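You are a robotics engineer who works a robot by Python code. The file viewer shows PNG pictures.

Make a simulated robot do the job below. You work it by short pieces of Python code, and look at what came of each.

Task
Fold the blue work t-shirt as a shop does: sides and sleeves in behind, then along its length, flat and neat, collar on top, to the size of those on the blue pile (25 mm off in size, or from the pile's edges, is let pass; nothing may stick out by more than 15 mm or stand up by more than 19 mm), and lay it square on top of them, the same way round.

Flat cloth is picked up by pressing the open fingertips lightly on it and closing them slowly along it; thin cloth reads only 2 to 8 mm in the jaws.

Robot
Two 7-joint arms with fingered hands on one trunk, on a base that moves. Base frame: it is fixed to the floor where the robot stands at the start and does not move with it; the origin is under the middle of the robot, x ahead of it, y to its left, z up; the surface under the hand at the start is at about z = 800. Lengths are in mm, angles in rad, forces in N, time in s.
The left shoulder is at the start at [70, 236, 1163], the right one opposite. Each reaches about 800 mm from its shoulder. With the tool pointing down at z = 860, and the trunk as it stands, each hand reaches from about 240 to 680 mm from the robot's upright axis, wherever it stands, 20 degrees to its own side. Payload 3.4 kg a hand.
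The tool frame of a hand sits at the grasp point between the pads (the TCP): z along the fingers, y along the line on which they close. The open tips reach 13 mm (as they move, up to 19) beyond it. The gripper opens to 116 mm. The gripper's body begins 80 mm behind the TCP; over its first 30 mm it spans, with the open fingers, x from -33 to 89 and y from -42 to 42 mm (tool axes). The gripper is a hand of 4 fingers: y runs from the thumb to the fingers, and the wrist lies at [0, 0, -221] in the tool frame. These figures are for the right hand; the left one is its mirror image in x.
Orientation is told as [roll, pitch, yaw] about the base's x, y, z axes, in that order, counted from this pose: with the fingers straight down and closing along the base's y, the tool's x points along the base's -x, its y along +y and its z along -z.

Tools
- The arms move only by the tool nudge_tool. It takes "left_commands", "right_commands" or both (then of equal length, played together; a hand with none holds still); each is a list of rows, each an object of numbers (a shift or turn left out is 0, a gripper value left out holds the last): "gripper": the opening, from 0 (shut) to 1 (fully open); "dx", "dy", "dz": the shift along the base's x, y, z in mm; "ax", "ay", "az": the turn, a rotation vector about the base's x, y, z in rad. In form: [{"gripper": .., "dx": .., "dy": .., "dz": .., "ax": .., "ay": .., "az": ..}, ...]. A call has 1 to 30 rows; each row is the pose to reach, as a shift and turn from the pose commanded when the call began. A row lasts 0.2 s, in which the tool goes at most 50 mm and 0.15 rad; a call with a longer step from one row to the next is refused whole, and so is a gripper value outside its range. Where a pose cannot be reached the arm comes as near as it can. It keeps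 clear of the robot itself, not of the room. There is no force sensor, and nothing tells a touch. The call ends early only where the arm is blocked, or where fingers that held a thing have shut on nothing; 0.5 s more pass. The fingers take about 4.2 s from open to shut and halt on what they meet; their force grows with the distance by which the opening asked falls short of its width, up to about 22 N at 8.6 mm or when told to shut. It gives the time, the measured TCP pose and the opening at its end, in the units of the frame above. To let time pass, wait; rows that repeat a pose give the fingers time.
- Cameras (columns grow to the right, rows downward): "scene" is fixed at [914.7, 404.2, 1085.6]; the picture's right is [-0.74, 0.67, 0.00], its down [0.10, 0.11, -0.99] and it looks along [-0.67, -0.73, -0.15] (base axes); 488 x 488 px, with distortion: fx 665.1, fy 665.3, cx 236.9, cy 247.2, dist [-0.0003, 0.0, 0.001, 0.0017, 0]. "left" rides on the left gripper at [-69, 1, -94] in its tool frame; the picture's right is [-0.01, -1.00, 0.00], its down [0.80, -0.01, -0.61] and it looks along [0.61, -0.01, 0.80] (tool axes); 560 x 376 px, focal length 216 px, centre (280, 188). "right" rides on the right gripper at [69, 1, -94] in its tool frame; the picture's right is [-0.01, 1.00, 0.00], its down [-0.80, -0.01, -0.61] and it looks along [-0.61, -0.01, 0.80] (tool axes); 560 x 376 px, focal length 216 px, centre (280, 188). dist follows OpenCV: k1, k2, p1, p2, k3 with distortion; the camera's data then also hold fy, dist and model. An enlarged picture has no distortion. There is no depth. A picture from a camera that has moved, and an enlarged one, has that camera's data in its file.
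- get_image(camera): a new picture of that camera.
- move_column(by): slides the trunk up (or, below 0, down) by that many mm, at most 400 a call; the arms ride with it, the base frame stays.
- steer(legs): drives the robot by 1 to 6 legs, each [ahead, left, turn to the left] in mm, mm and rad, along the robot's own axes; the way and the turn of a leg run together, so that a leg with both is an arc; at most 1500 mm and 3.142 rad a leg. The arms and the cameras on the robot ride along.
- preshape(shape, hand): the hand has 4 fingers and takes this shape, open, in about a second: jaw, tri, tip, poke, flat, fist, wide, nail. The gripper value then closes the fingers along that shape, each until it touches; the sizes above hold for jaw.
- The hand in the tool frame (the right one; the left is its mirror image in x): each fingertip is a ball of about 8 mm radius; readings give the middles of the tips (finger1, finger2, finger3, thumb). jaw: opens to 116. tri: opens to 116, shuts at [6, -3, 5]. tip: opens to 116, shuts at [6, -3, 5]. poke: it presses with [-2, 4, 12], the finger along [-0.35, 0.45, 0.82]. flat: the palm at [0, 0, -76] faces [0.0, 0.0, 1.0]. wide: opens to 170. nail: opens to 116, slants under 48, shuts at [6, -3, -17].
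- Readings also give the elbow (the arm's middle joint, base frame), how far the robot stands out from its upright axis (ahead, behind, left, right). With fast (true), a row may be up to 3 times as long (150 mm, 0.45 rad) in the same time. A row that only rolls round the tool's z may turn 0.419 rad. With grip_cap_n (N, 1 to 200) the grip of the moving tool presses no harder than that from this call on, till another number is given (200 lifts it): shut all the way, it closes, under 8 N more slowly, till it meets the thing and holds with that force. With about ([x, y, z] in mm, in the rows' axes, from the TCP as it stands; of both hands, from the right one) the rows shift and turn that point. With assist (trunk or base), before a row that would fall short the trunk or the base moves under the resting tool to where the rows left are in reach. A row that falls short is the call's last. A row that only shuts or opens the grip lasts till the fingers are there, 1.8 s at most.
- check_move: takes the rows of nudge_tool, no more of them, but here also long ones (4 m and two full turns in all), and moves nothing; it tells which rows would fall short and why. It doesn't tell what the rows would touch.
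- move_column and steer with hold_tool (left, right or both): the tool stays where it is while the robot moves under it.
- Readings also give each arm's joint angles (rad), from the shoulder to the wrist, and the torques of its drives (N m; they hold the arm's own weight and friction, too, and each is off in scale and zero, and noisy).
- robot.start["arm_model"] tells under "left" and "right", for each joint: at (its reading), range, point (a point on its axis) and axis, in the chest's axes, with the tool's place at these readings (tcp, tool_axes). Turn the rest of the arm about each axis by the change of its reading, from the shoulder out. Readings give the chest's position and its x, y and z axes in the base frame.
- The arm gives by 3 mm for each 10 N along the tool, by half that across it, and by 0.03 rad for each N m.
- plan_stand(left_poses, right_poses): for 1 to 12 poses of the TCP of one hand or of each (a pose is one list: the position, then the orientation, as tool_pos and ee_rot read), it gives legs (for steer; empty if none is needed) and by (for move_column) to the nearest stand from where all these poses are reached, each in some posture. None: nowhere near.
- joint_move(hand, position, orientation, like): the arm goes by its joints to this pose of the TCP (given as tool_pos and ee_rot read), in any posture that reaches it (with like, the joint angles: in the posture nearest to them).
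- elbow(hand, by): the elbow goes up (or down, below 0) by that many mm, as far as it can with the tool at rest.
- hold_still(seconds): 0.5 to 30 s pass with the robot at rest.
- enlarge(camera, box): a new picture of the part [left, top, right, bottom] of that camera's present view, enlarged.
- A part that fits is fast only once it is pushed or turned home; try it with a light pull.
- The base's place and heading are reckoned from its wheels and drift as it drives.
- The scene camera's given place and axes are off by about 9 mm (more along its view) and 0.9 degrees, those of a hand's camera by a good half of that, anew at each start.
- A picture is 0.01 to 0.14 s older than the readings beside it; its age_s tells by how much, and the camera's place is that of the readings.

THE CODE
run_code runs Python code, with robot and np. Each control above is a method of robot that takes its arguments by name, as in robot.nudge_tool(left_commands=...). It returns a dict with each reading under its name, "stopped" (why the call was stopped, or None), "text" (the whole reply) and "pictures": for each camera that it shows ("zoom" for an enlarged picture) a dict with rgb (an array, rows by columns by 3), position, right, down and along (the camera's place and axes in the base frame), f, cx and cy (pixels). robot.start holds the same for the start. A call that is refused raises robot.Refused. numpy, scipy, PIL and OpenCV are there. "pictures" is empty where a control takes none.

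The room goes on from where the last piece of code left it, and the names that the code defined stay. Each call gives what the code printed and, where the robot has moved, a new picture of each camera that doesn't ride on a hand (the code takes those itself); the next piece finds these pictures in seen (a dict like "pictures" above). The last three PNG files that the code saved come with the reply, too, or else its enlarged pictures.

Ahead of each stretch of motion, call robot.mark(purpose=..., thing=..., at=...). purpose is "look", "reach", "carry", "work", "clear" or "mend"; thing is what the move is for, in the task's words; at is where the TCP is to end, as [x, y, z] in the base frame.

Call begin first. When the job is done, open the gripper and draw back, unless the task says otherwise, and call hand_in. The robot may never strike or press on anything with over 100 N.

Request:
begin()

```text
The code runs in /workdir/runs/start0.
time: 0.0
left_tool_pos: [521.2, 101.1, 1107.1]
left_ee_rot: [0.0, 0.0, 0.002]
left_grip_width: 115.9
left_shape: jaw
left_fingertips: [[-19.1, 65.8, 5.1], [19.2, 65.9, 5.0], [18.8, -65.2, 5.3], [-19.2, -65.6, 5.0]]
left_joint angles: [2.054, 0.396, -1.766, 1.288, -1.145, 1.691, -0.695]
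left_joint torques: [9.73, 0.53, 7.11, -1.6, -0.12, -0.05, 0.09]
left_elbow: [306.0, 315.9, 1281.0]
right_tool_pos: [344.4, -327.6, 1116.1]
right_ee_rot: [0.002, 0.0, 0.0]
right_grip_width: 115.9
right_shape: jaw
right_fingertips: [[19.2, 65.9, 4.6], [-19.0, 66.4, 5.4], [-19.7, -66.0, 5.5], [18.9, -66.5, 5.2]]
right_joint angles: [0.066, 1.951, 0.377, 2.11, 2.131, -1.726, -0.925]
right_joint torques: [4.13, 5.59, 5.07, -2.59, 0.07, -0.05, -0.04]
right_elbow: [89.0, -486.0, 1276.0]
trunk travel left (down, up): [-670.0, 270.0]
robot x, y, heading: [0.7, 0.7, 0.001]
stands out: [620.0, 260.0, 390.0, 560.0]
chest position: [2.9, -1.1, 1163.3]
chest axes: [[1.0, 0.0, -0.0024], [0.0, 1.0, 0.0009], [0.0024, -0.0009, 1.0]]
at 0 s; pictures: scene
```

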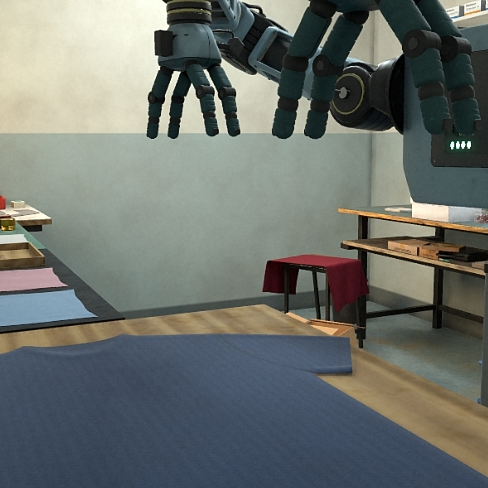

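```python
from PIL import Image
import os, json
print(robot.start.keys())
def sv(p,name):
    Image.fromarray(p['rgb']).save(name)
L=robot.get_image(camera='left'); R=robot.get_image(camera='right')
print(L['text'])
pl=L['pictures']['left']; pr=R['pictures']['right']
for p in (pl,pr): print({k:v for k,v in p.items() if k!='rgb'})
Image.fromarray(pl['rgb']).resize((1120,752),Image.LANCZOS).save('l.png')
Image.fromarray(pr['rgb']).resize((1120,752),Image.LANCZOS).save('r.png')
print(robot.start['arm_model'])
```

```text
dict_keys(['stopped', 'text', 'time', 'left_tool_pos', 'left_ee_rot', 'left_grip_width', 'left_shape', 'left_fingertips', 'left_joint angles', 'left_joint torques', 'left_elbow', 'right_tool_pos', 'right_ee_rot', 'right_grip_width', 'right_shape', 'right_fingertips', 'right_joint angles', 'right_joint torques', 'right_elbow', 'trunk travel left (down, up)', 'robot x, y, heading', 'stands out', 'chest position', 'chest axes', 'pictures', 'arm_model'])
taken
{'position': array([ 589.8,  101.9, 1202. ]), 'right': array([ 0.01  , -0.9999, -0.001 ]), 'down': array([-0.7955, -0.0085,  0.606 ]), 'along': array([-0.6059, -0.0053, -0.7955]), 'f': 215.6, 'cx': 280.0, 'cy': 188.0, 'age_s': 0.117}
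{'position': array([ 275.4, -328. , 1210.6]), 'right': array([0.0104, 1.    , 0.0026]), 'down': array([ 0.795 , -0.0099,  0.6066]), 'along': array([ 0.6066, -0.0043, -0.795 ]), 'f': 215.6, 'cx': 280.0, 'cy': 188.0, 'age_s': 0.12}
{'left': {'at': [2.05373, 0.39619, -1.76645, 1.28805, -1.14563, 1.69122, -0.69499], 'range': [[-1.15192, 2.96706], [-0.40143, 2.56563], [-2.56563, 2.56563], [0.03491, 2.51327], [-2.86234, 2.86234], [-2.00713, 2.00713], [-3.00197, 3.00197]], 'point': [[67.2, 170.3, 0.1], [67.2, 237.2, 0.0], [134.2, 268.9, 35.3], [302.6, 316.9, 117.8], [383.4, 260.8, 141.7], [514.8, 103.8, 167.6], [515.0, 103.6, 112.6]], 'axis': [[0.0, -1.0, 0.0009], [-0.4664, 0.0008, 0.8846], [-0.816, -0.3864, -0.4299], [0.3912, 0.1784, -0.9028], [-0.6363, 0.7612, -0.1253], [0.767, 0.6416, 0.0022], [-0.0051, 0.0026, 1.0]], 'slides': [False, False, False, False, False, False, False], 'tcp': [515.9, 103.2, -53.8], 'tool_axes': [[-1.0, -0.0017, -0.0051], [-0.0016, 1.0, -0.0026], [0.0051, -0.0026, -1.0]]}, 'right': {'at': [0.0672, 1.95163, 0.37682, 2.10993, 2.13052, -1.72578, -0.92502], 'range': [[-1.15192, 2.96706], [-0.40143, 2.56563], [-2.56563, 2.56563], [0.03491, 2.51327], [-2.86234, 2.86234], [-2.00713, 2.00713], [-3.00197, 3.00197]], 'point': [[67.2, -168.1, 0.4], [67.2, -235.0, 0.5], [65.1, -311.2, 31.0], [86.0, -484.9, 113.7], [175.3, -448.0, 144.1], [338.1, -325.4, 176.5], [338.4, -325.4, 121.5]], 'axis': [[0.0, -1.0, 0.0009], [-0.9976, -0.0001, -0.0695], [-0.0258, -0.928, 0.3716], [-0.4271, 0.3464, 0.8352], [0.7889, 0.5941, 0.1571], [0.6012, -0.7991, 0.0031], [0.0041, -0.0008, -1.0]], 'slides': [False, False, False, False, False, False, False], 'tcp': [339.1, -325.6, -44.9], 'tool_axes': [[-1.0, 0.0008, -0.0041], [0.0008, 1.0, -0.0008], [0.0041, -0.0008, -1.0]]}}
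at 0 s; pictures: l.png, r.png
```

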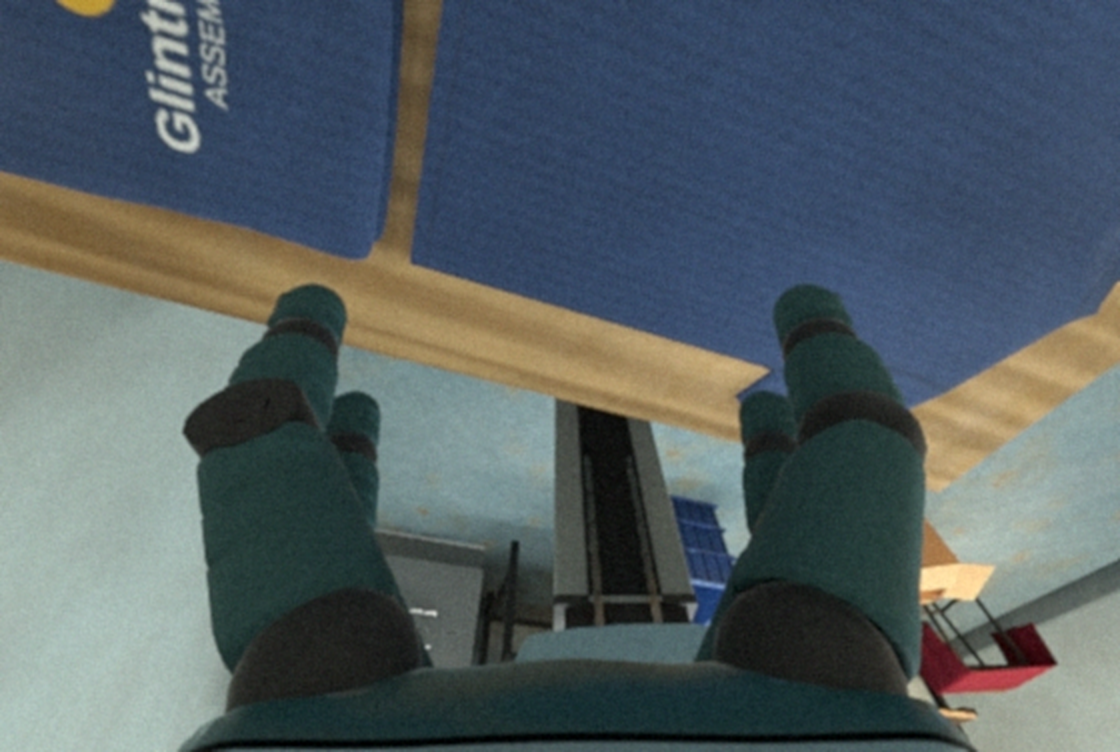

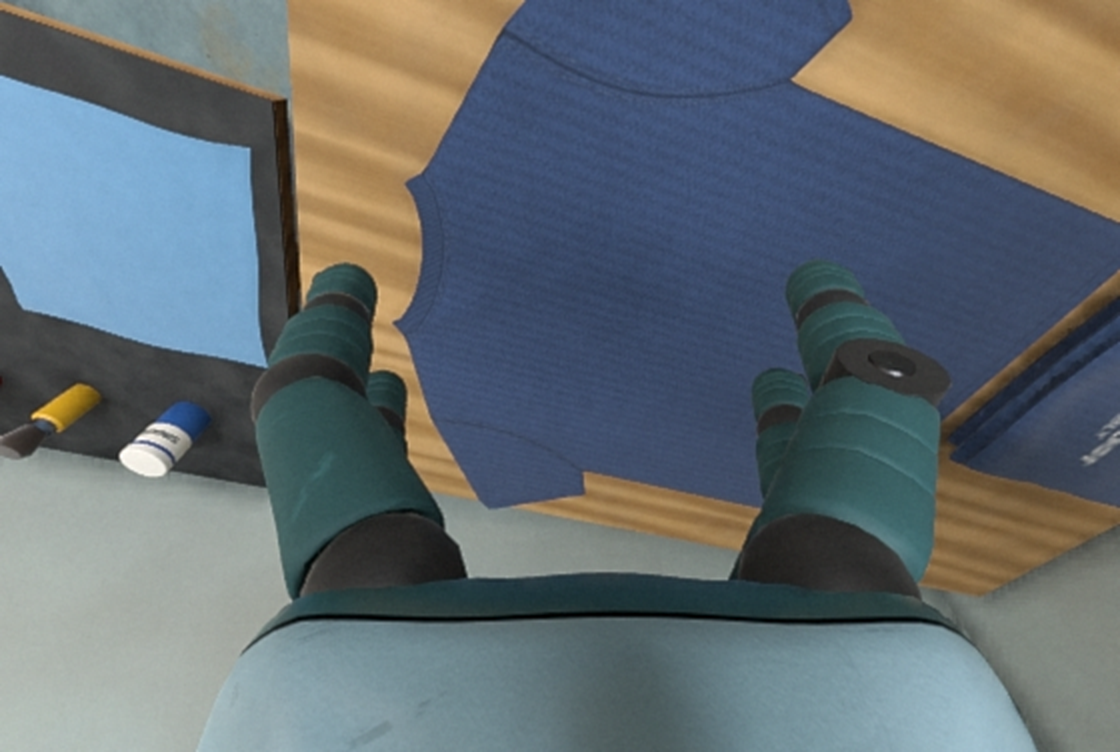

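```python
import cv2
from PIL import ImageDraw
ps=robot.start['pictures']['scene']
print({k:v for k,v in ps.items() if k!='rgb'})
def proj(p,P):
    P=np.asarray(P,float); d=P-np.asarray(p['position'])
    x=d@np.asarray(p['right']); y=d@np.asarray(p['down']); z=d@np.asarray(p['along'])
    z=np.where(z>1,z,np.nan)
    fy=p.get('fy',p['f'])
    return np.stack([p['cx']+p['f']*x/z, p['cy']+fy*y/z],-1)
def ray(p,u,v):
    fy=p.get('fy',p['f'])
    d=np.asarray(p['along'])+(u-p['cx'])/p['f']*np.asarray(p['right'])+(v-p['cy'])/fy*np.asarray(p['down'])
    return d/np.linalg.norm(d)
def bp(p,u,v,z=800):
    d=ray(p,u,v); o=np.asarray(p['position']); return o+d*(z-o[2])/d[2]
def ortho(p,z=800,xr=(100,1100),yr=(-700,700),s=1.0,grid=100,name=None):
    # image: up=+x, left=+y
    xs=np.arange(xr[1],xr[0],-1/s); ys=np.arange(yr[1],yr[0],-1/s)
    X,Y=np.meshgrid(xs,ys,indexing='ij')
    uv=proj(p,np.stack([X,Y,np.full_like(X,z)],-1)); uv=np.nan_to_num(uv,nan=-10).astype(np.float32)
    im=cv2.remap(p['rgb'],uv[...,0],uv[...,1],cv2.INTER_CUBIC)
    im=Image.fromarray(im)
    if grid:
        d=ImageDraw.Draw(im,'RGBA')
        for x in range(int(np.ceil(xr[0]/grid)*grid),int(xr[1])+1,grid):
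            d.line([(0,(xr[1]-x)*s),(im.width,(xr[1]-x)*s)],fill=(255,255,255,70)); d.text((2,(xr[1]-x)*s),str(x),fill=(255,255,0))
        for y in range(int(np.ceil(yr[0]/grid)*grid),int(yr[1])+1,grid):
            d.line([((yr[1]-y)*s,0),((yr[1]-y)*s,im.height)],fill=(255,255,255,70)); d.text(((yr[1]-y)*s+2,2),str(y),fill=(255,255,0))
    if name: im.save(name)
    return im
ortho(pl,name='ol.png'); ortho(pr,name='or.png'); ortho(ps,name='os.png')
```

```text
{'position': array([ 914.7,  404.2, 1085.6]), 'right': array([-0.7387,  0.6741,  0.    ]), 'down': array([ 0.102 ,  0.1118, -0.9885]), 'along': array([-0.6663, -0.7302, -0.1513]), 'f': 665.1, 'cx': 236.9, 'cy': 247.2, 'fy': 665.3, 'dist': array([-0.0003,  0.    ,  0.001 ,  0.0017,  0.    ]), 'model': 'radial', 'age_s': 0.101}
at 0 s; pictures: ol.png, or.png, os.png
```

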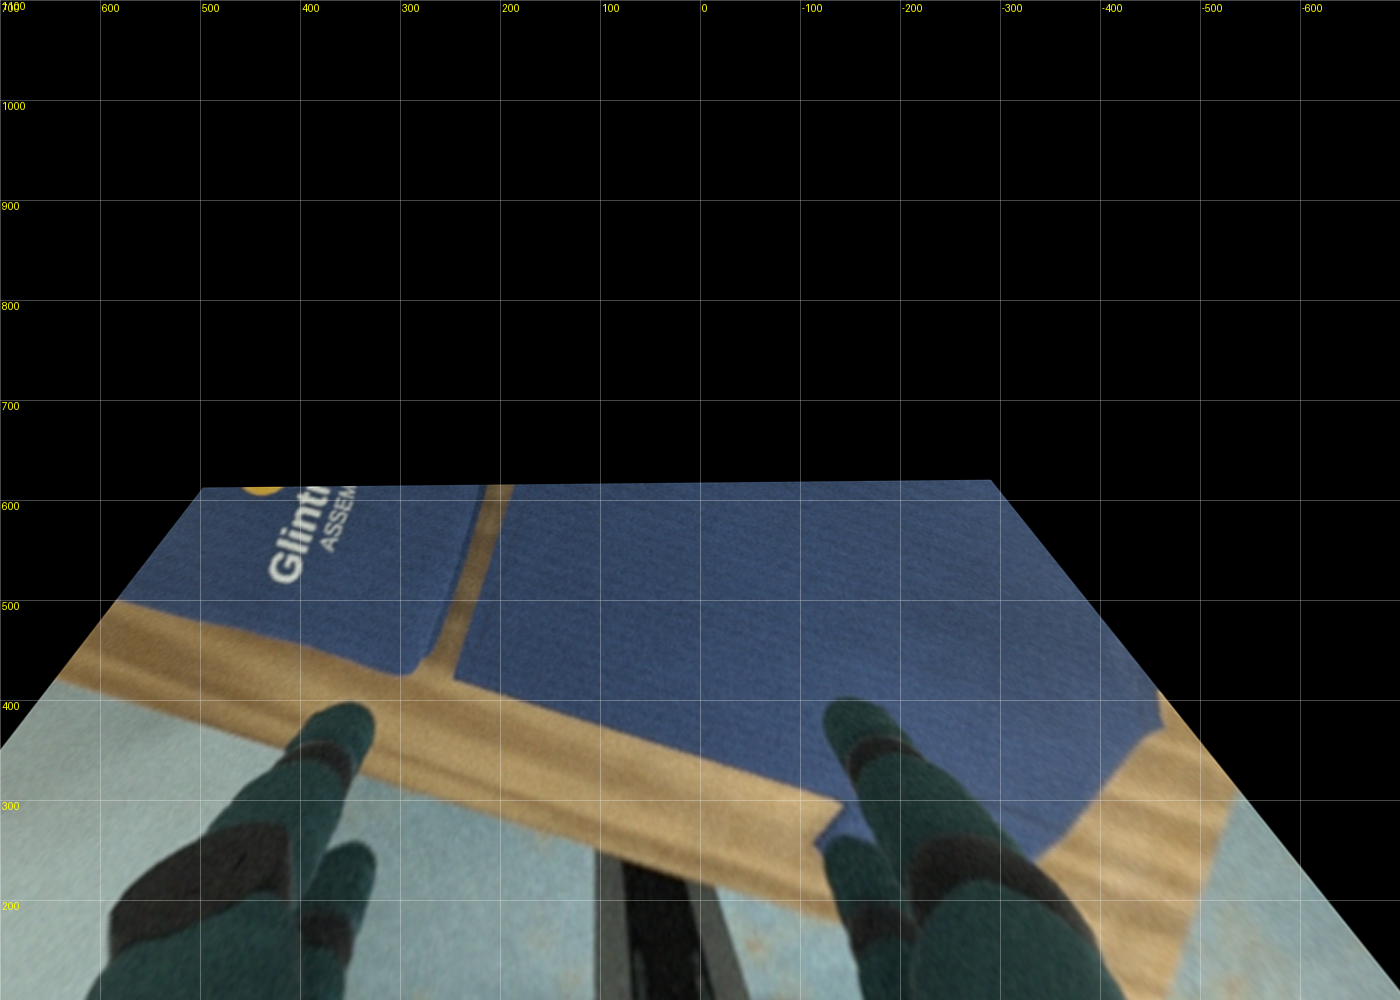

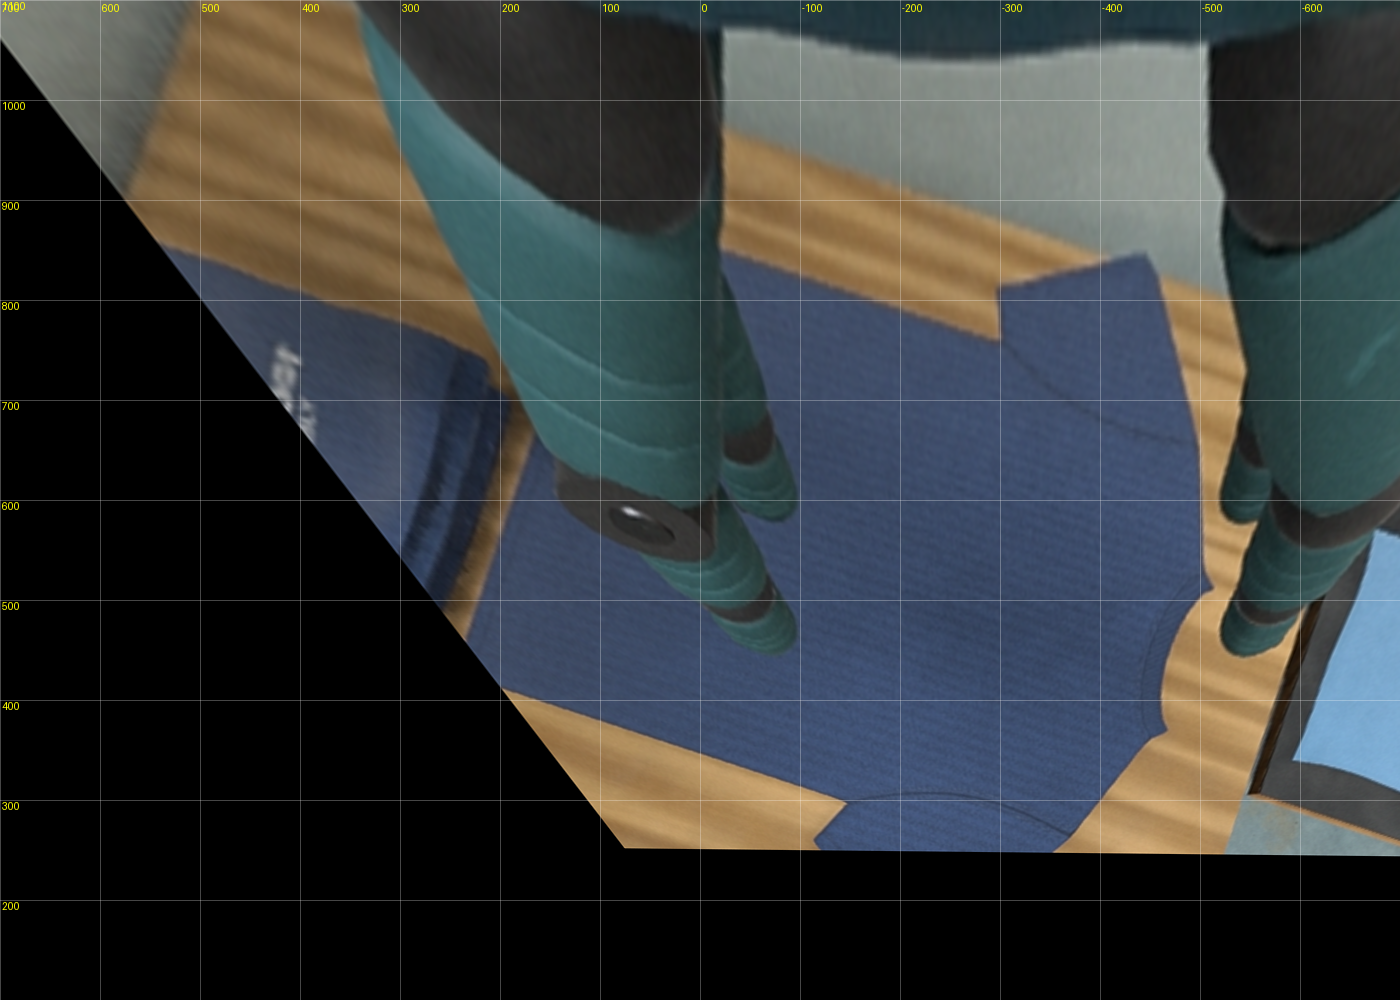

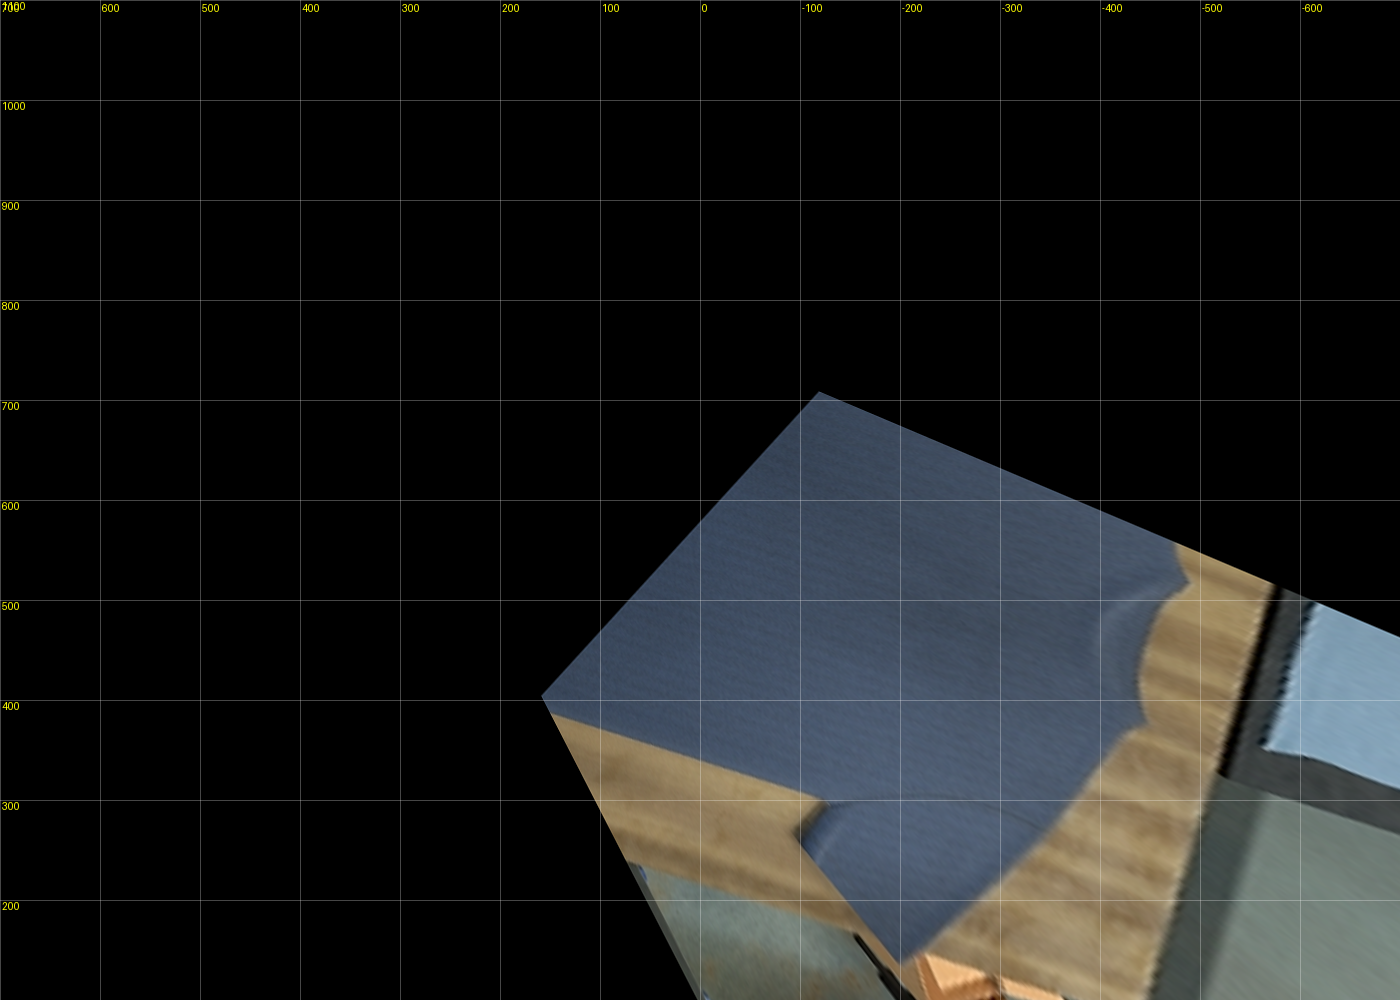

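```python
def zoom(cam,box,name=None,size=None):
    r=robot.enlarge(camera=cam,box=box); p=r['pictures']['zoom']
    if name:
        im=Image.fromarray(p['rgb'])
        if size: im=im.resize((int(im.width*size),int(im.height*size)),Image.LANCZOS)
        im.save(name)
    return p
z1=zoom('scene',[230,280,390,440],'z1.png',2)
z2=zoom('scene',[0,280,160,440],'z2.png',2)
z3=zoom('left',[200,150,400,350],'z3.png',2)
print(z1['rgb'].shape,z3['rgb'].shape,{k:v for k,v in z3.items() if k!='rgb'})
```

```text
(488, 488, 3) (376, 560, 3) {'position': array([ 589.8,  101.9, 1202. ]), 'right': array([ 0.01  , -0.9999, -0.001 ]), 'down': array([-0.7955, -0.0085,  0.606 ]), 'along': array([-0.6059, -0.0053, -0.7955]), 'f': 405.4, 'cx': 242.4, 'cy': 71.4, 'age_s': 0.117}
at 0 s; pictures: z1.png, z2.png, z3.png
```

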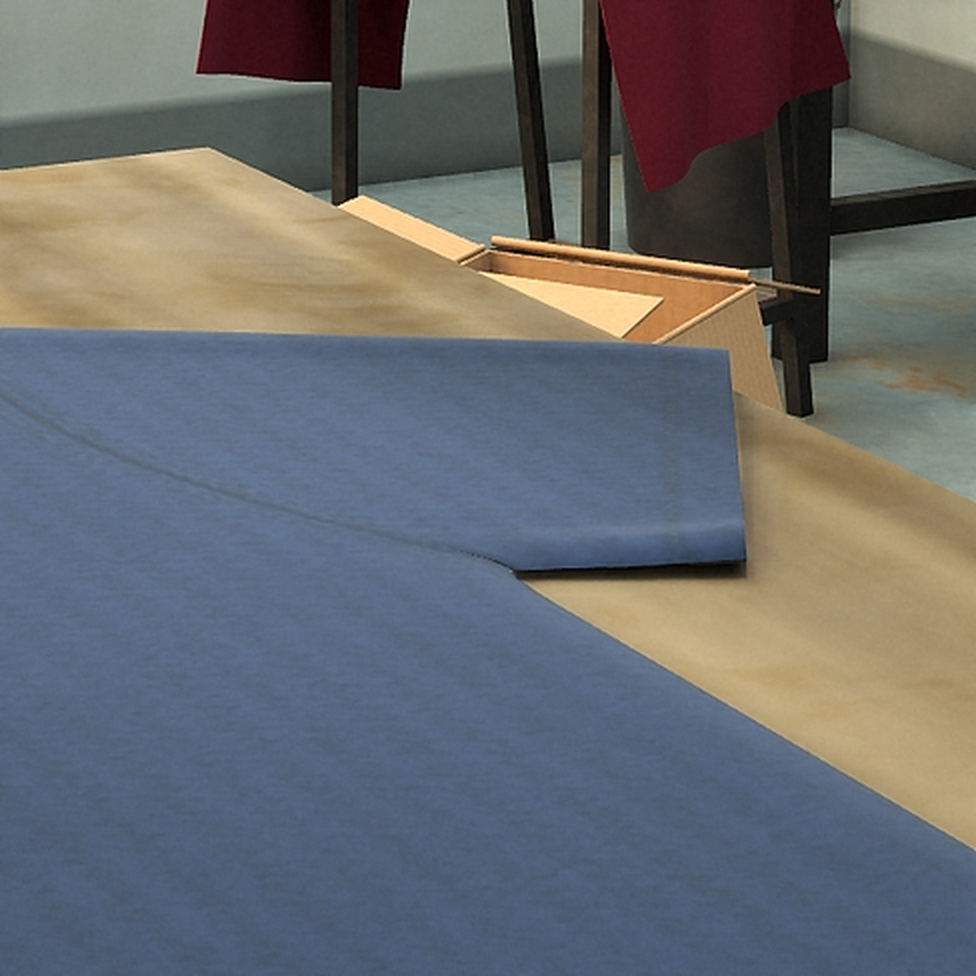

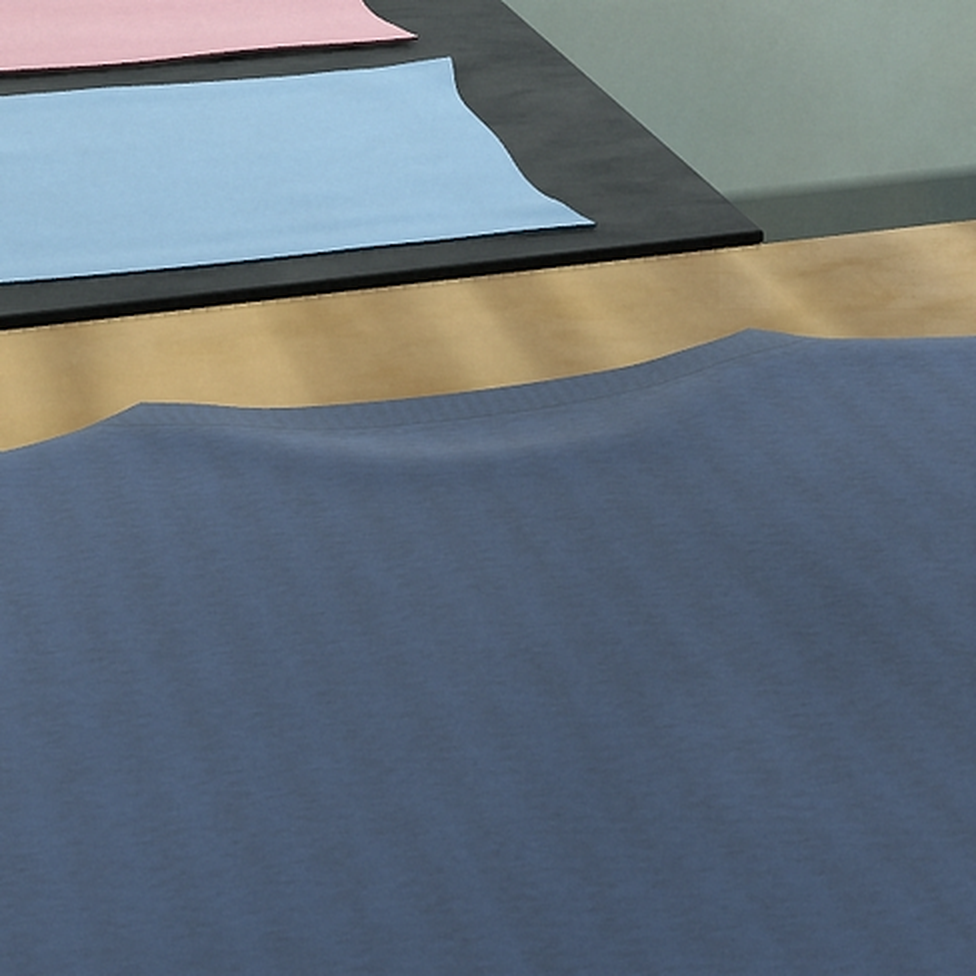

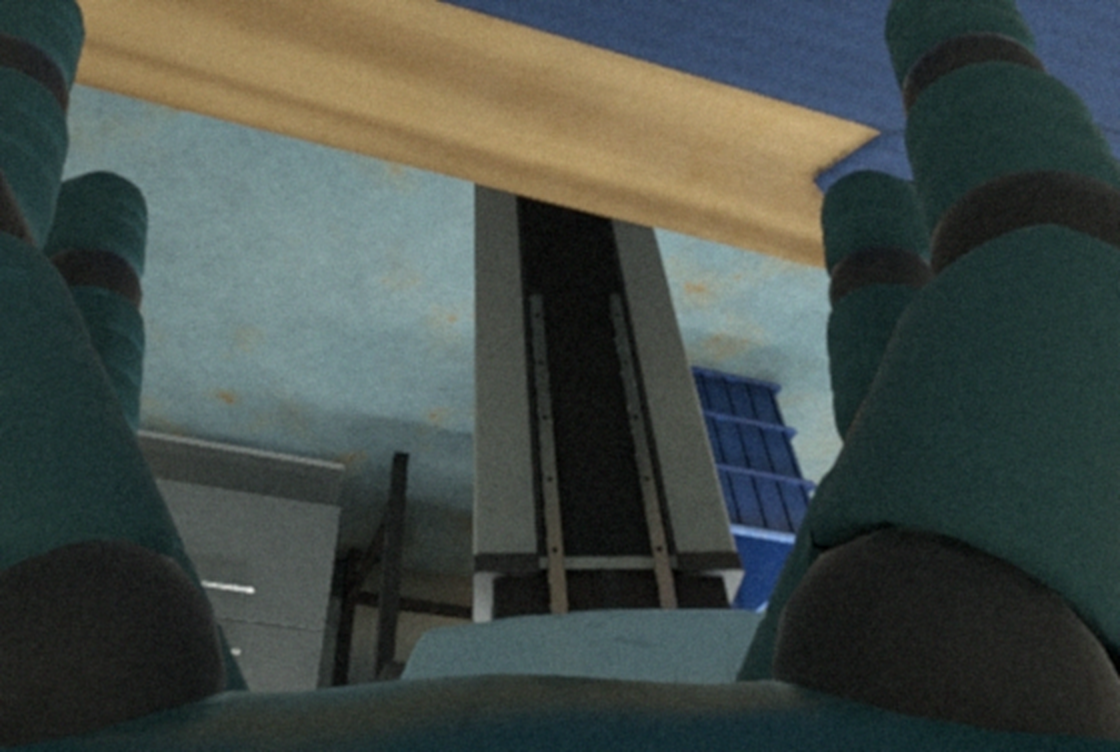

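```python
TH=-0.305
def T2B(a,b,z=0):
    c,s=np.cos(TH),np.sin(TH); return np.array([c*a-s*b, s*a+c*b, z],float)
def B2T(P):
    c,s=np.cos(TH),np.sin(TH); return np.array([c*P[0]+s*P[1], -s*P[0]+c*P[1], P[2]],float)
def orthoT(p,z=800,ar=(100,1050),br=(-500,900),s=1.0,grid=50,name=None,gain=1.0):
    xs=np.arange(ar[1],ar[0],-1/s); ys=np.arange(br[1],br[0],-1/s)
    A,B=np.meshgrid(xs,ys,indexing='ij'); c,sn=np.cos(TH),np.sin(TH)
    uv=proj(p,np.stack([c*A-sn*B,sn*A+c*B,np.full_like(A,z)],-1)); uv=np.nan_to_num(uv,nan=-10).astype(np.float32)
    im=cv2.remap(p['rgb'],uv[...,0],uv[...,1],cv2.INTER_CUBIC)
    im=Image.fromarray(np.clip(im*float(gain),0,255).astype(np.uint8))
    if grid:
        d=ImageDraw.Draw(im,'RGBA')
        for x in range(int(np.ceil(ar[0]/grid)*grid),int(ar[1])+1,grid):
            d.line([(0,(ar[1]-x)*s),(im.width,(ar[1]-x)*s)],fill=(255,255,255,70 if x%100==0 else 30)); d.text((2,(ar[1]-x)*s),str(x),fill=(255,255,0))
        for y in range(int(np.ceil(br[0]/grid)*grid),int(br[1])+1,grid):
            d.line([((br[1]-y)*s,0),((br[1]-y)*s,im.height)],fill=(255,255,255,70 if y%100==0 else 30)); d.text(((br[1]-y)*s+2,2),str(y),fill=(255,255,0))
    if name: im.save(name)
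    return im
orthoT(pl,z=802,name='ol.png'); orthoT(pr,z=802,name='or.png')
z4=zoom('right',[450,130,560,260],'z4.png',2)
```

```text
at 0 s; pictures: ol.png, or.png, z4.png
```

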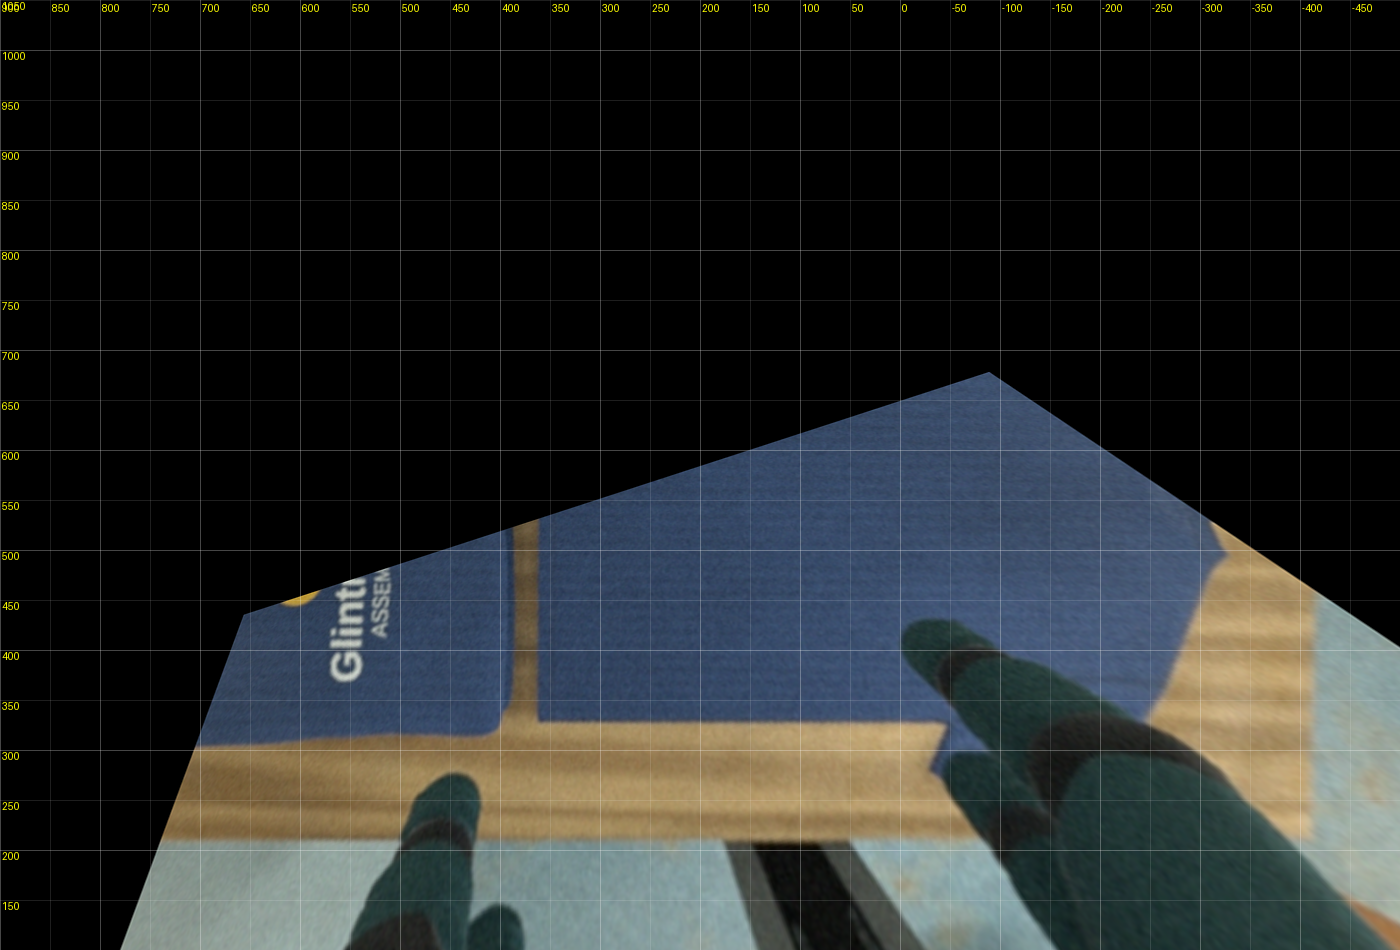

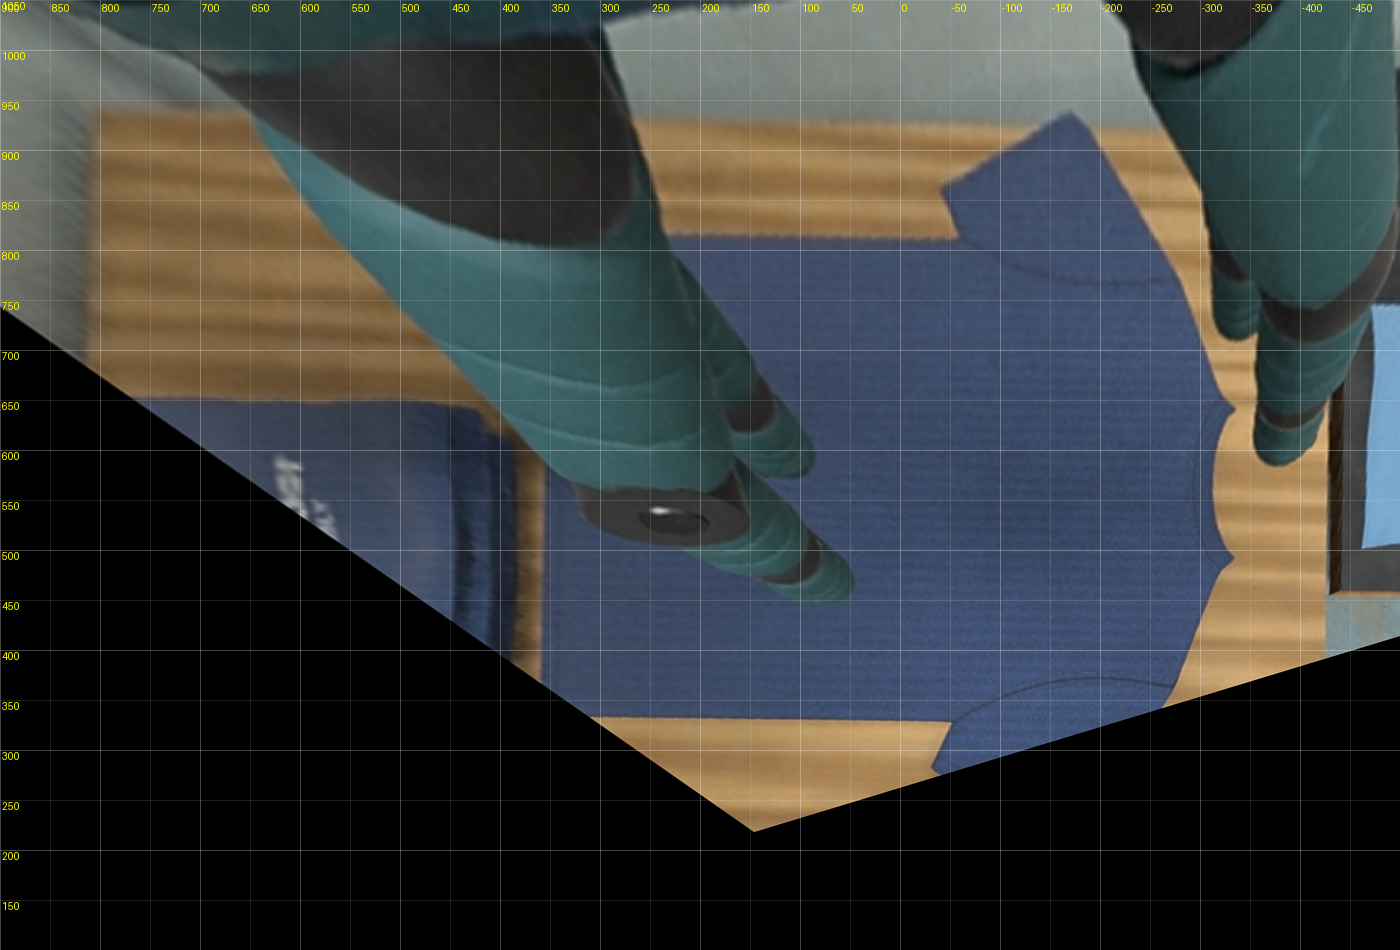

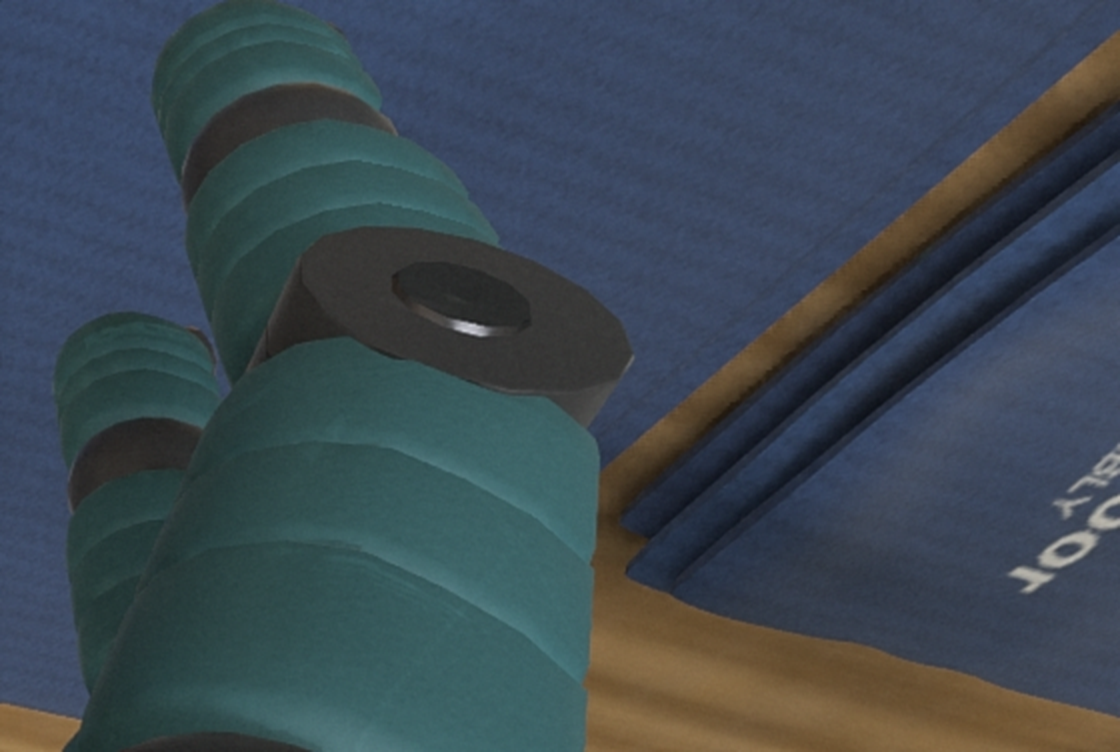

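```python
from scipy.spatial.transform import Rotation as Rot
from scipy.optimize import least_squares
AM=robot.start['arm_model']
R0=np.diag([-1.,1,-1])
def rpy2R(r): return Rot.from_euler('xyz',r).as_matrix()@R0
def R2rpy(R): return Rot.from_matrix(R@R0).as_euler('xyz')
def Rz(a): return Rot.from_rotvec([0,0,a]).as_matrix()
def Ry(a): return Rot.from_rotvec([0,a,0]).as_matrix()
def Rx(a): return Rot.from_rotvec([a,0,0]).as_matrix()
def fk(h,q):
    m=AM[h]; R=np.eye(3); t=np.zeros(3); pts=[]
    for i in range(7):
        p=np.array(m['point'][i]); a=np.array(m['axis'][i]); a=a/np.linalg.norm(a)
        pts.append(R@p+t)
        Ri=Rot.from_rotvec(a*(q[i]-m['at'][i])).as_matrix()
        t=R@(p-Ri@p)+t; R=R@Ri
    return R@np.array(m['tcp'])+t, R@np.array(m['tool_axes']).T, pts
def ik(h,P,R,q0,w=0.5):
    rg=np.array(AM[h]['range']); q0=np.clip(q0,rg[:,0]+.031,rg[:,1]-.031)
    def f(q):
        p,r,_=fk(h,q)
        return np.r_[p-P,200*Rot.from_matrix(r@R.T).as_rotvec(),w*(q-q0)]
    s=least_squares(f,q0,bounds=(rg[:,0]+.03,rg[:,1]-.03),max_nfev=60)
    return s.x,np.linalg.norm(s.fun[:6])
def ikT(h,Pt,Rt,stand,q0):
    # stand: A,B,heading(rel. table),chest z
    Rb=Rz(stand[2]); P=Rb.T@(np.array(Pt,float)-np.array([stand[0],stand[1],stand[3]]))-np.array([2.5,-1.5,0])
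    return ik(h,P,Rb.T@Rt,q0)
qL0=np.array(AM['left']['at']); qR0=np.array(AM['right']['at'])
def chain(h,poses,stand,q0):
    q=q0
    for P,R in poses:
        q,e=ikT(h,P,R,stand,q); print(h,np.round(P),'err %.1f'%e,np.round(q,2),'elb',np.round(fk(h,q)[2][3]+[stand[0],stand[1],stand[3]]))
    return q
st=(20,90,0,1163)
for yl in (-1,1):
  chain('left',[((520,200,1050),Rz(yl*0.5)@R0),((420,300,950),Rz(yl*1.2)@R0),((360,330,815),Rz(yl*np.pi/2)@R0),((430,330,900),Rz(yl*np.pi/2)@R0),((510,330,825),Rz(yl*np.pi/2)@R0)],st,qL0)
  chain('right',[((300,-200,1050),Rz(yl*0.5)@R0),((250,-160,950),Rz(yl*1.2)@R0),((250,-150,815),Rz(yl*np.pi/2)@R0),((430,-150,980),Rz(yl*np.pi/2)@R0),((620,-150,825),Rz(yl*np.pi/2)@R0)],st,qR0)
def pose(a,b,z,yaw): return list(T2B(a,b,z))+[0,0,yaw+TH]
print(robot.plan_stand(left_poses=[pose(360,330,815,-np.pi/2),pose(510,330,825,-np.pi/2)],right_poses=[pose(250,-150,815,np.pi/2),pose(620,-150,825,np.pi/2)])['text'])
print(robot.plan_stand(left_poses=[pose(780,330,815,-np.pi/2),pose(630,330,825,-np.pi/2)],right_poses=[pose(890,-150,815,np.pi/2),pose(520,-150,825,np.pi/2)])['text'])
```

```text
left [ 520  200 1050] err 0.0 [ 1.96  0.51 -1.77  1.5  -1.23  1.59 -1.11] elb [ 323.  435. 1255.]
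left [420 300 950] err 0.0 [ 1.89  1.04 -1.89  2.13 -1.46  1.45 -1.72] elb [ 244.  550. 1205.]
left [360 330 815] err 0.0 [ 1.66  1.18 -2.14  2.26 -1.87  1.18 -2.01] elb [ 214.  571. 1159.]
left [430 330 900] err 0.0 [ 1.81  1.09 -1.98  2.08 -1.57  1.35 -2.18] elb [ 235.  558. 1188.]
left [510 330 825] err 0.0 [ 1.61  0.84 -1.99  1.64 -1.57  1.19 -2.35] elb [ 290.  513. 1160.]
right [ 300 -200 1050] err 0.1 [ 0.44  2.06 -0.08  2.48  2.16 -1.45 -0.32] elb [  59. -387. 1291.]
right [ 250 -160  950] err 54.9 [-0.3   2.02  0.25  2.48  1.97 -1.29  0.57] elb [ 151. -389. 1274.]
right [ 250 -150  815] err 27.9 [-0.86  2.54  0.13  2.48  1.3  -0.54  1.53] elb [ 278. -298. 1290.]
right [ 430 -150  980] err 0.0 [-0.59  2.31  0.55  2.08  2.04 -1.15  0.82] elb [ 215. -337. 1312.]
right [ 620 -150  825] err 66.4 [-1.12  2.54  0.56  1.5   2.07 -0.72  0.54] elb [ 308. -288. 1244.]
left [ 520  200 1050] err 0.0 [ 2.03  0.49 -1.87  1.5  -1.16  1.54 -0.13] elb [ 318.  432. 1269.]
left [420 300 950] err 0.0 [ 2.04  1.01 -2.06  2.13 -1.41  1.37  0.67] elb [ 243.  545. 1226.]
left [360 330 815] err 0.0 [ 1.78  1.15 -2.26  2.26 -1.84  1.13  1.15] elb [ 221.  568. 1172.]
left [430 330 900] err 0.0 [ 1.92  1.07 -2.1   2.08 -1.53  1.3   0.96] elb [ 236.  555. 1201.]
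left [510 330 825] err 0.0 [ 1.69  0.81 -2.09  1.64 -1.51  1.14  0.79] elb [ 294.  508. 1173.]
right [ 300 -200 1050] err 0.1 [ 0.07  1.54  0.41  2.48  1.95 -1.88 -1.1 ] elb [ 113. -419. 1169.]
right [ 250 -160  950] err 54.9 [-0.4   1.9   0.37  2.48  1.91 -1.4  -1.79] elb [ 150. -400. 1244.]
right [ 250 -150  815] err 27.9 [-0.86  2.54  0.13  2.48  1.3  -0.54 -1.61] elb [ 278. -298. 1290.]
right [ 430 -150  980] err 0.0 [-0.59  2.31  0.55  2.08  2.04 -1.15 -2.32] elb [ 215. -337. 1312.]
right [ 620 -150  825] err 66.3 [-1.12  2.54  0.56  1.5   2.07 -0.72 -2.6 ] elb [ 308. -288. 1244.]
legs: [[150.0, 75.0, 0.0]]
by: 100.0
legs: None
by: None
at 0 s; pictures: scene
```

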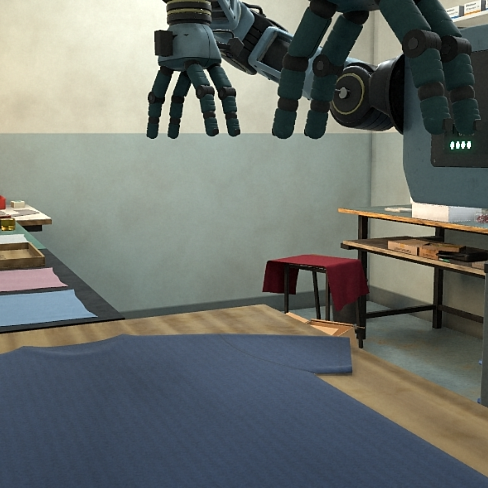

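```python
rng=np.random.default_rng(0)
def multi(h,P,R,stand,n=25):
    rg=np.array(AM[h]['range']); out=[]
    for i in range(n):
        q0=rng.uniform(rg[:,0],rg[:,1])
        q,e=ikT(h,P,R,stand,q0)
        if e<1: out.append(q)
    for q in sorted(out,key=lambda q:q[1]): print(np.round(q,2),np.round(fk(h,q)[2][3]+[stand[0],stand[1],stand[3]]))
st=(35,20,0,1163)
multi('right',(250,-160,950),Rz(np.pi/2)@R0,st)
print()
multi('right',(620,-150,825),Rz(np.pi/2)@R0,st)
```

```text
[ 0.86 -0.37  0.41  1.01  2.59  1.76 -0.12] [ 315. -126. 1014.]
[ 0.86  0.11 -0.44  1.01 -2.73  1.79  0.32] [ 327. -232. 1006.]
[ 1.57  0.36 -2.01  1.01  1.81 -1.2  -2.54] [ 367. -288. 1151.]
[ 1.52  0.38 -1.92  1.01 -1.4   1.24  0.61] [ 366. -291. 1142.]
[ 1.21  0.39 -1.31  1.01  1.23 -1.49 -2.55] [ 352. -294. 1079.]
[ 1.27  0.4  -1.43  1.01 -1.81  1.45  0.6 ] [ 355. -296. 1091.]
[ 1.36  0.41 -1.6   1.01 -1.67  1.37  0.62] [ 359. -297. 1109.]
at 0 s; pictures: none, as the robot has not moved
```

```python
S={}
def upd(r):
    for k,v in r.items():
        if k not in('pictures','text'): S[k]=v
    return r
upd(robot.start)
def show():
    for h in('left','right'):
        print(h,'T',np.round(B2T(S[h+'_tool_pos']),1),'rot',np.round(np.array(S[h+'_ee_rot'])-[0,0,TH],3),'w',S[h+'_grip_width'],'q',np.round(S[h+'_joint angles'],2))
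        print('   tips',S[h+'_fingertips'],'tq',S[h+'_joint torques'])
    b=S['robot x, y, heading']; print('base',np.round(B2T([b[0],b[1],0]),1),round(b[2]-TH,3),'chest',S['chest position'],'t',S['time'],'stopped',S['stopped'],'out',S['stands out'])
robot.mark(purpose='reach',thing='near side of the blue t-shirt',at=list(T2B(360,335,815)))
r=upd(robot.steer(legs=[[15,0,TH]])); print(r['text']); show()
pl1=robot.get_image(camera='left')['pictures']['left']; pr1=robot.get_image(camera='right')['pictures']['right']
orthoT(pl1,z=802,name='ol.png'); orthoT(pr1,z=802,name='or.png')
```

```text
time: 1.5
left_tool_pos: [542.9, -61.6, 1107.2]
left_ee_rot: [0.0, 0.002, -0.302]
left_grip_width: 115.9
left_shape: jaw
left_fingertips: [[-19.1, 65.8, 5.1], [19.2, 65.9, 5.0], [18.8, -65.2, 5.3], [-19.2, -65.6, 5.0]]
left_joint angles: [2.054, 0.396, -1.766, 1.286, -1.145, 1.693, -0.695]
left_joint torques: [9.64, -0.18, 7.6, -1.42, -0.09, -0.07, 0.1]
left_elbow: [401.0, 207.0, 1281.0]
right_tool_pos: [245.9, -417.7, 1116.5]
right_ee_rot: [0.002, 0.002, -0.305]
right_grip_width: 115.9
right_shape: jaw
right_fingertips: [[19.2, 65.9, 4.6], [-19.0, 66.4, 5.4], [-19.7, -66.0, 5.5], [18.9, -66.5, 5.2]]
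right_joint angles: [0.066, 1.953, 0.379, 2.108, 2.133, -1.726, -0.925]
right_joint torques: [4.52, 5.43, 4.74, -2.94, 0.02, -0.08, -0.09]
right_elbow: [-45.0, -493.0, 1277.0]
trunk travel left (down, up): [-670.0, 270.0]
robot x, y, heading: [12.2, -4.5, -0.3]
stands out: [620.0, 260.0, 390.0, 560.0]
chest position: [17.7, -4.0, 1163.3]
chest axes: [[0.9541, -0.2995, -0.0026], [0.2995, 0.9541, 0.0002], [0.0024, -0.001, 1.0]]
left T [ 536.3  104.3 1107.2] rot [0.    0.002 0.003] w 115.9 q [ 2.05  0.4  -1.77  1.29 -1.14  1.69 -0.7 ]
   tips [[-19.1, 65.8, 5.1], [19.2, 65.9, 5.0], [18.8, -65.2, 5.3], [-19.2, -65.6, 5.0]] tq [9.64, -0.18, 7.6, -1.42, -0.09, -0.07, 0.1]
right T [ 360.  -324.6 1116.5] rot [0.002 0.002 0.   ] w 115.9 q [ 0.07  1.95  0.38  2.11  2.13 -1.73 -0.92]
   tips [[19.2, 65.9, 4.6], [-19.0, 66.4, 5.4], [-19.7, -66.0, 5.5], [18.9, -66.5, 5.2]] tq [4.52, 5.43, 4.74, -2.94, 0.02, -0.08, -0.09]
base [13.  -0.6  0. ] 0.005 chest [17.7, -4.0, 1163.3] t 1.5 stopped None out [620.0, 260.0, 390.0, 560.0]
at 1 s; pictures: scene, ol.png, or.png
```

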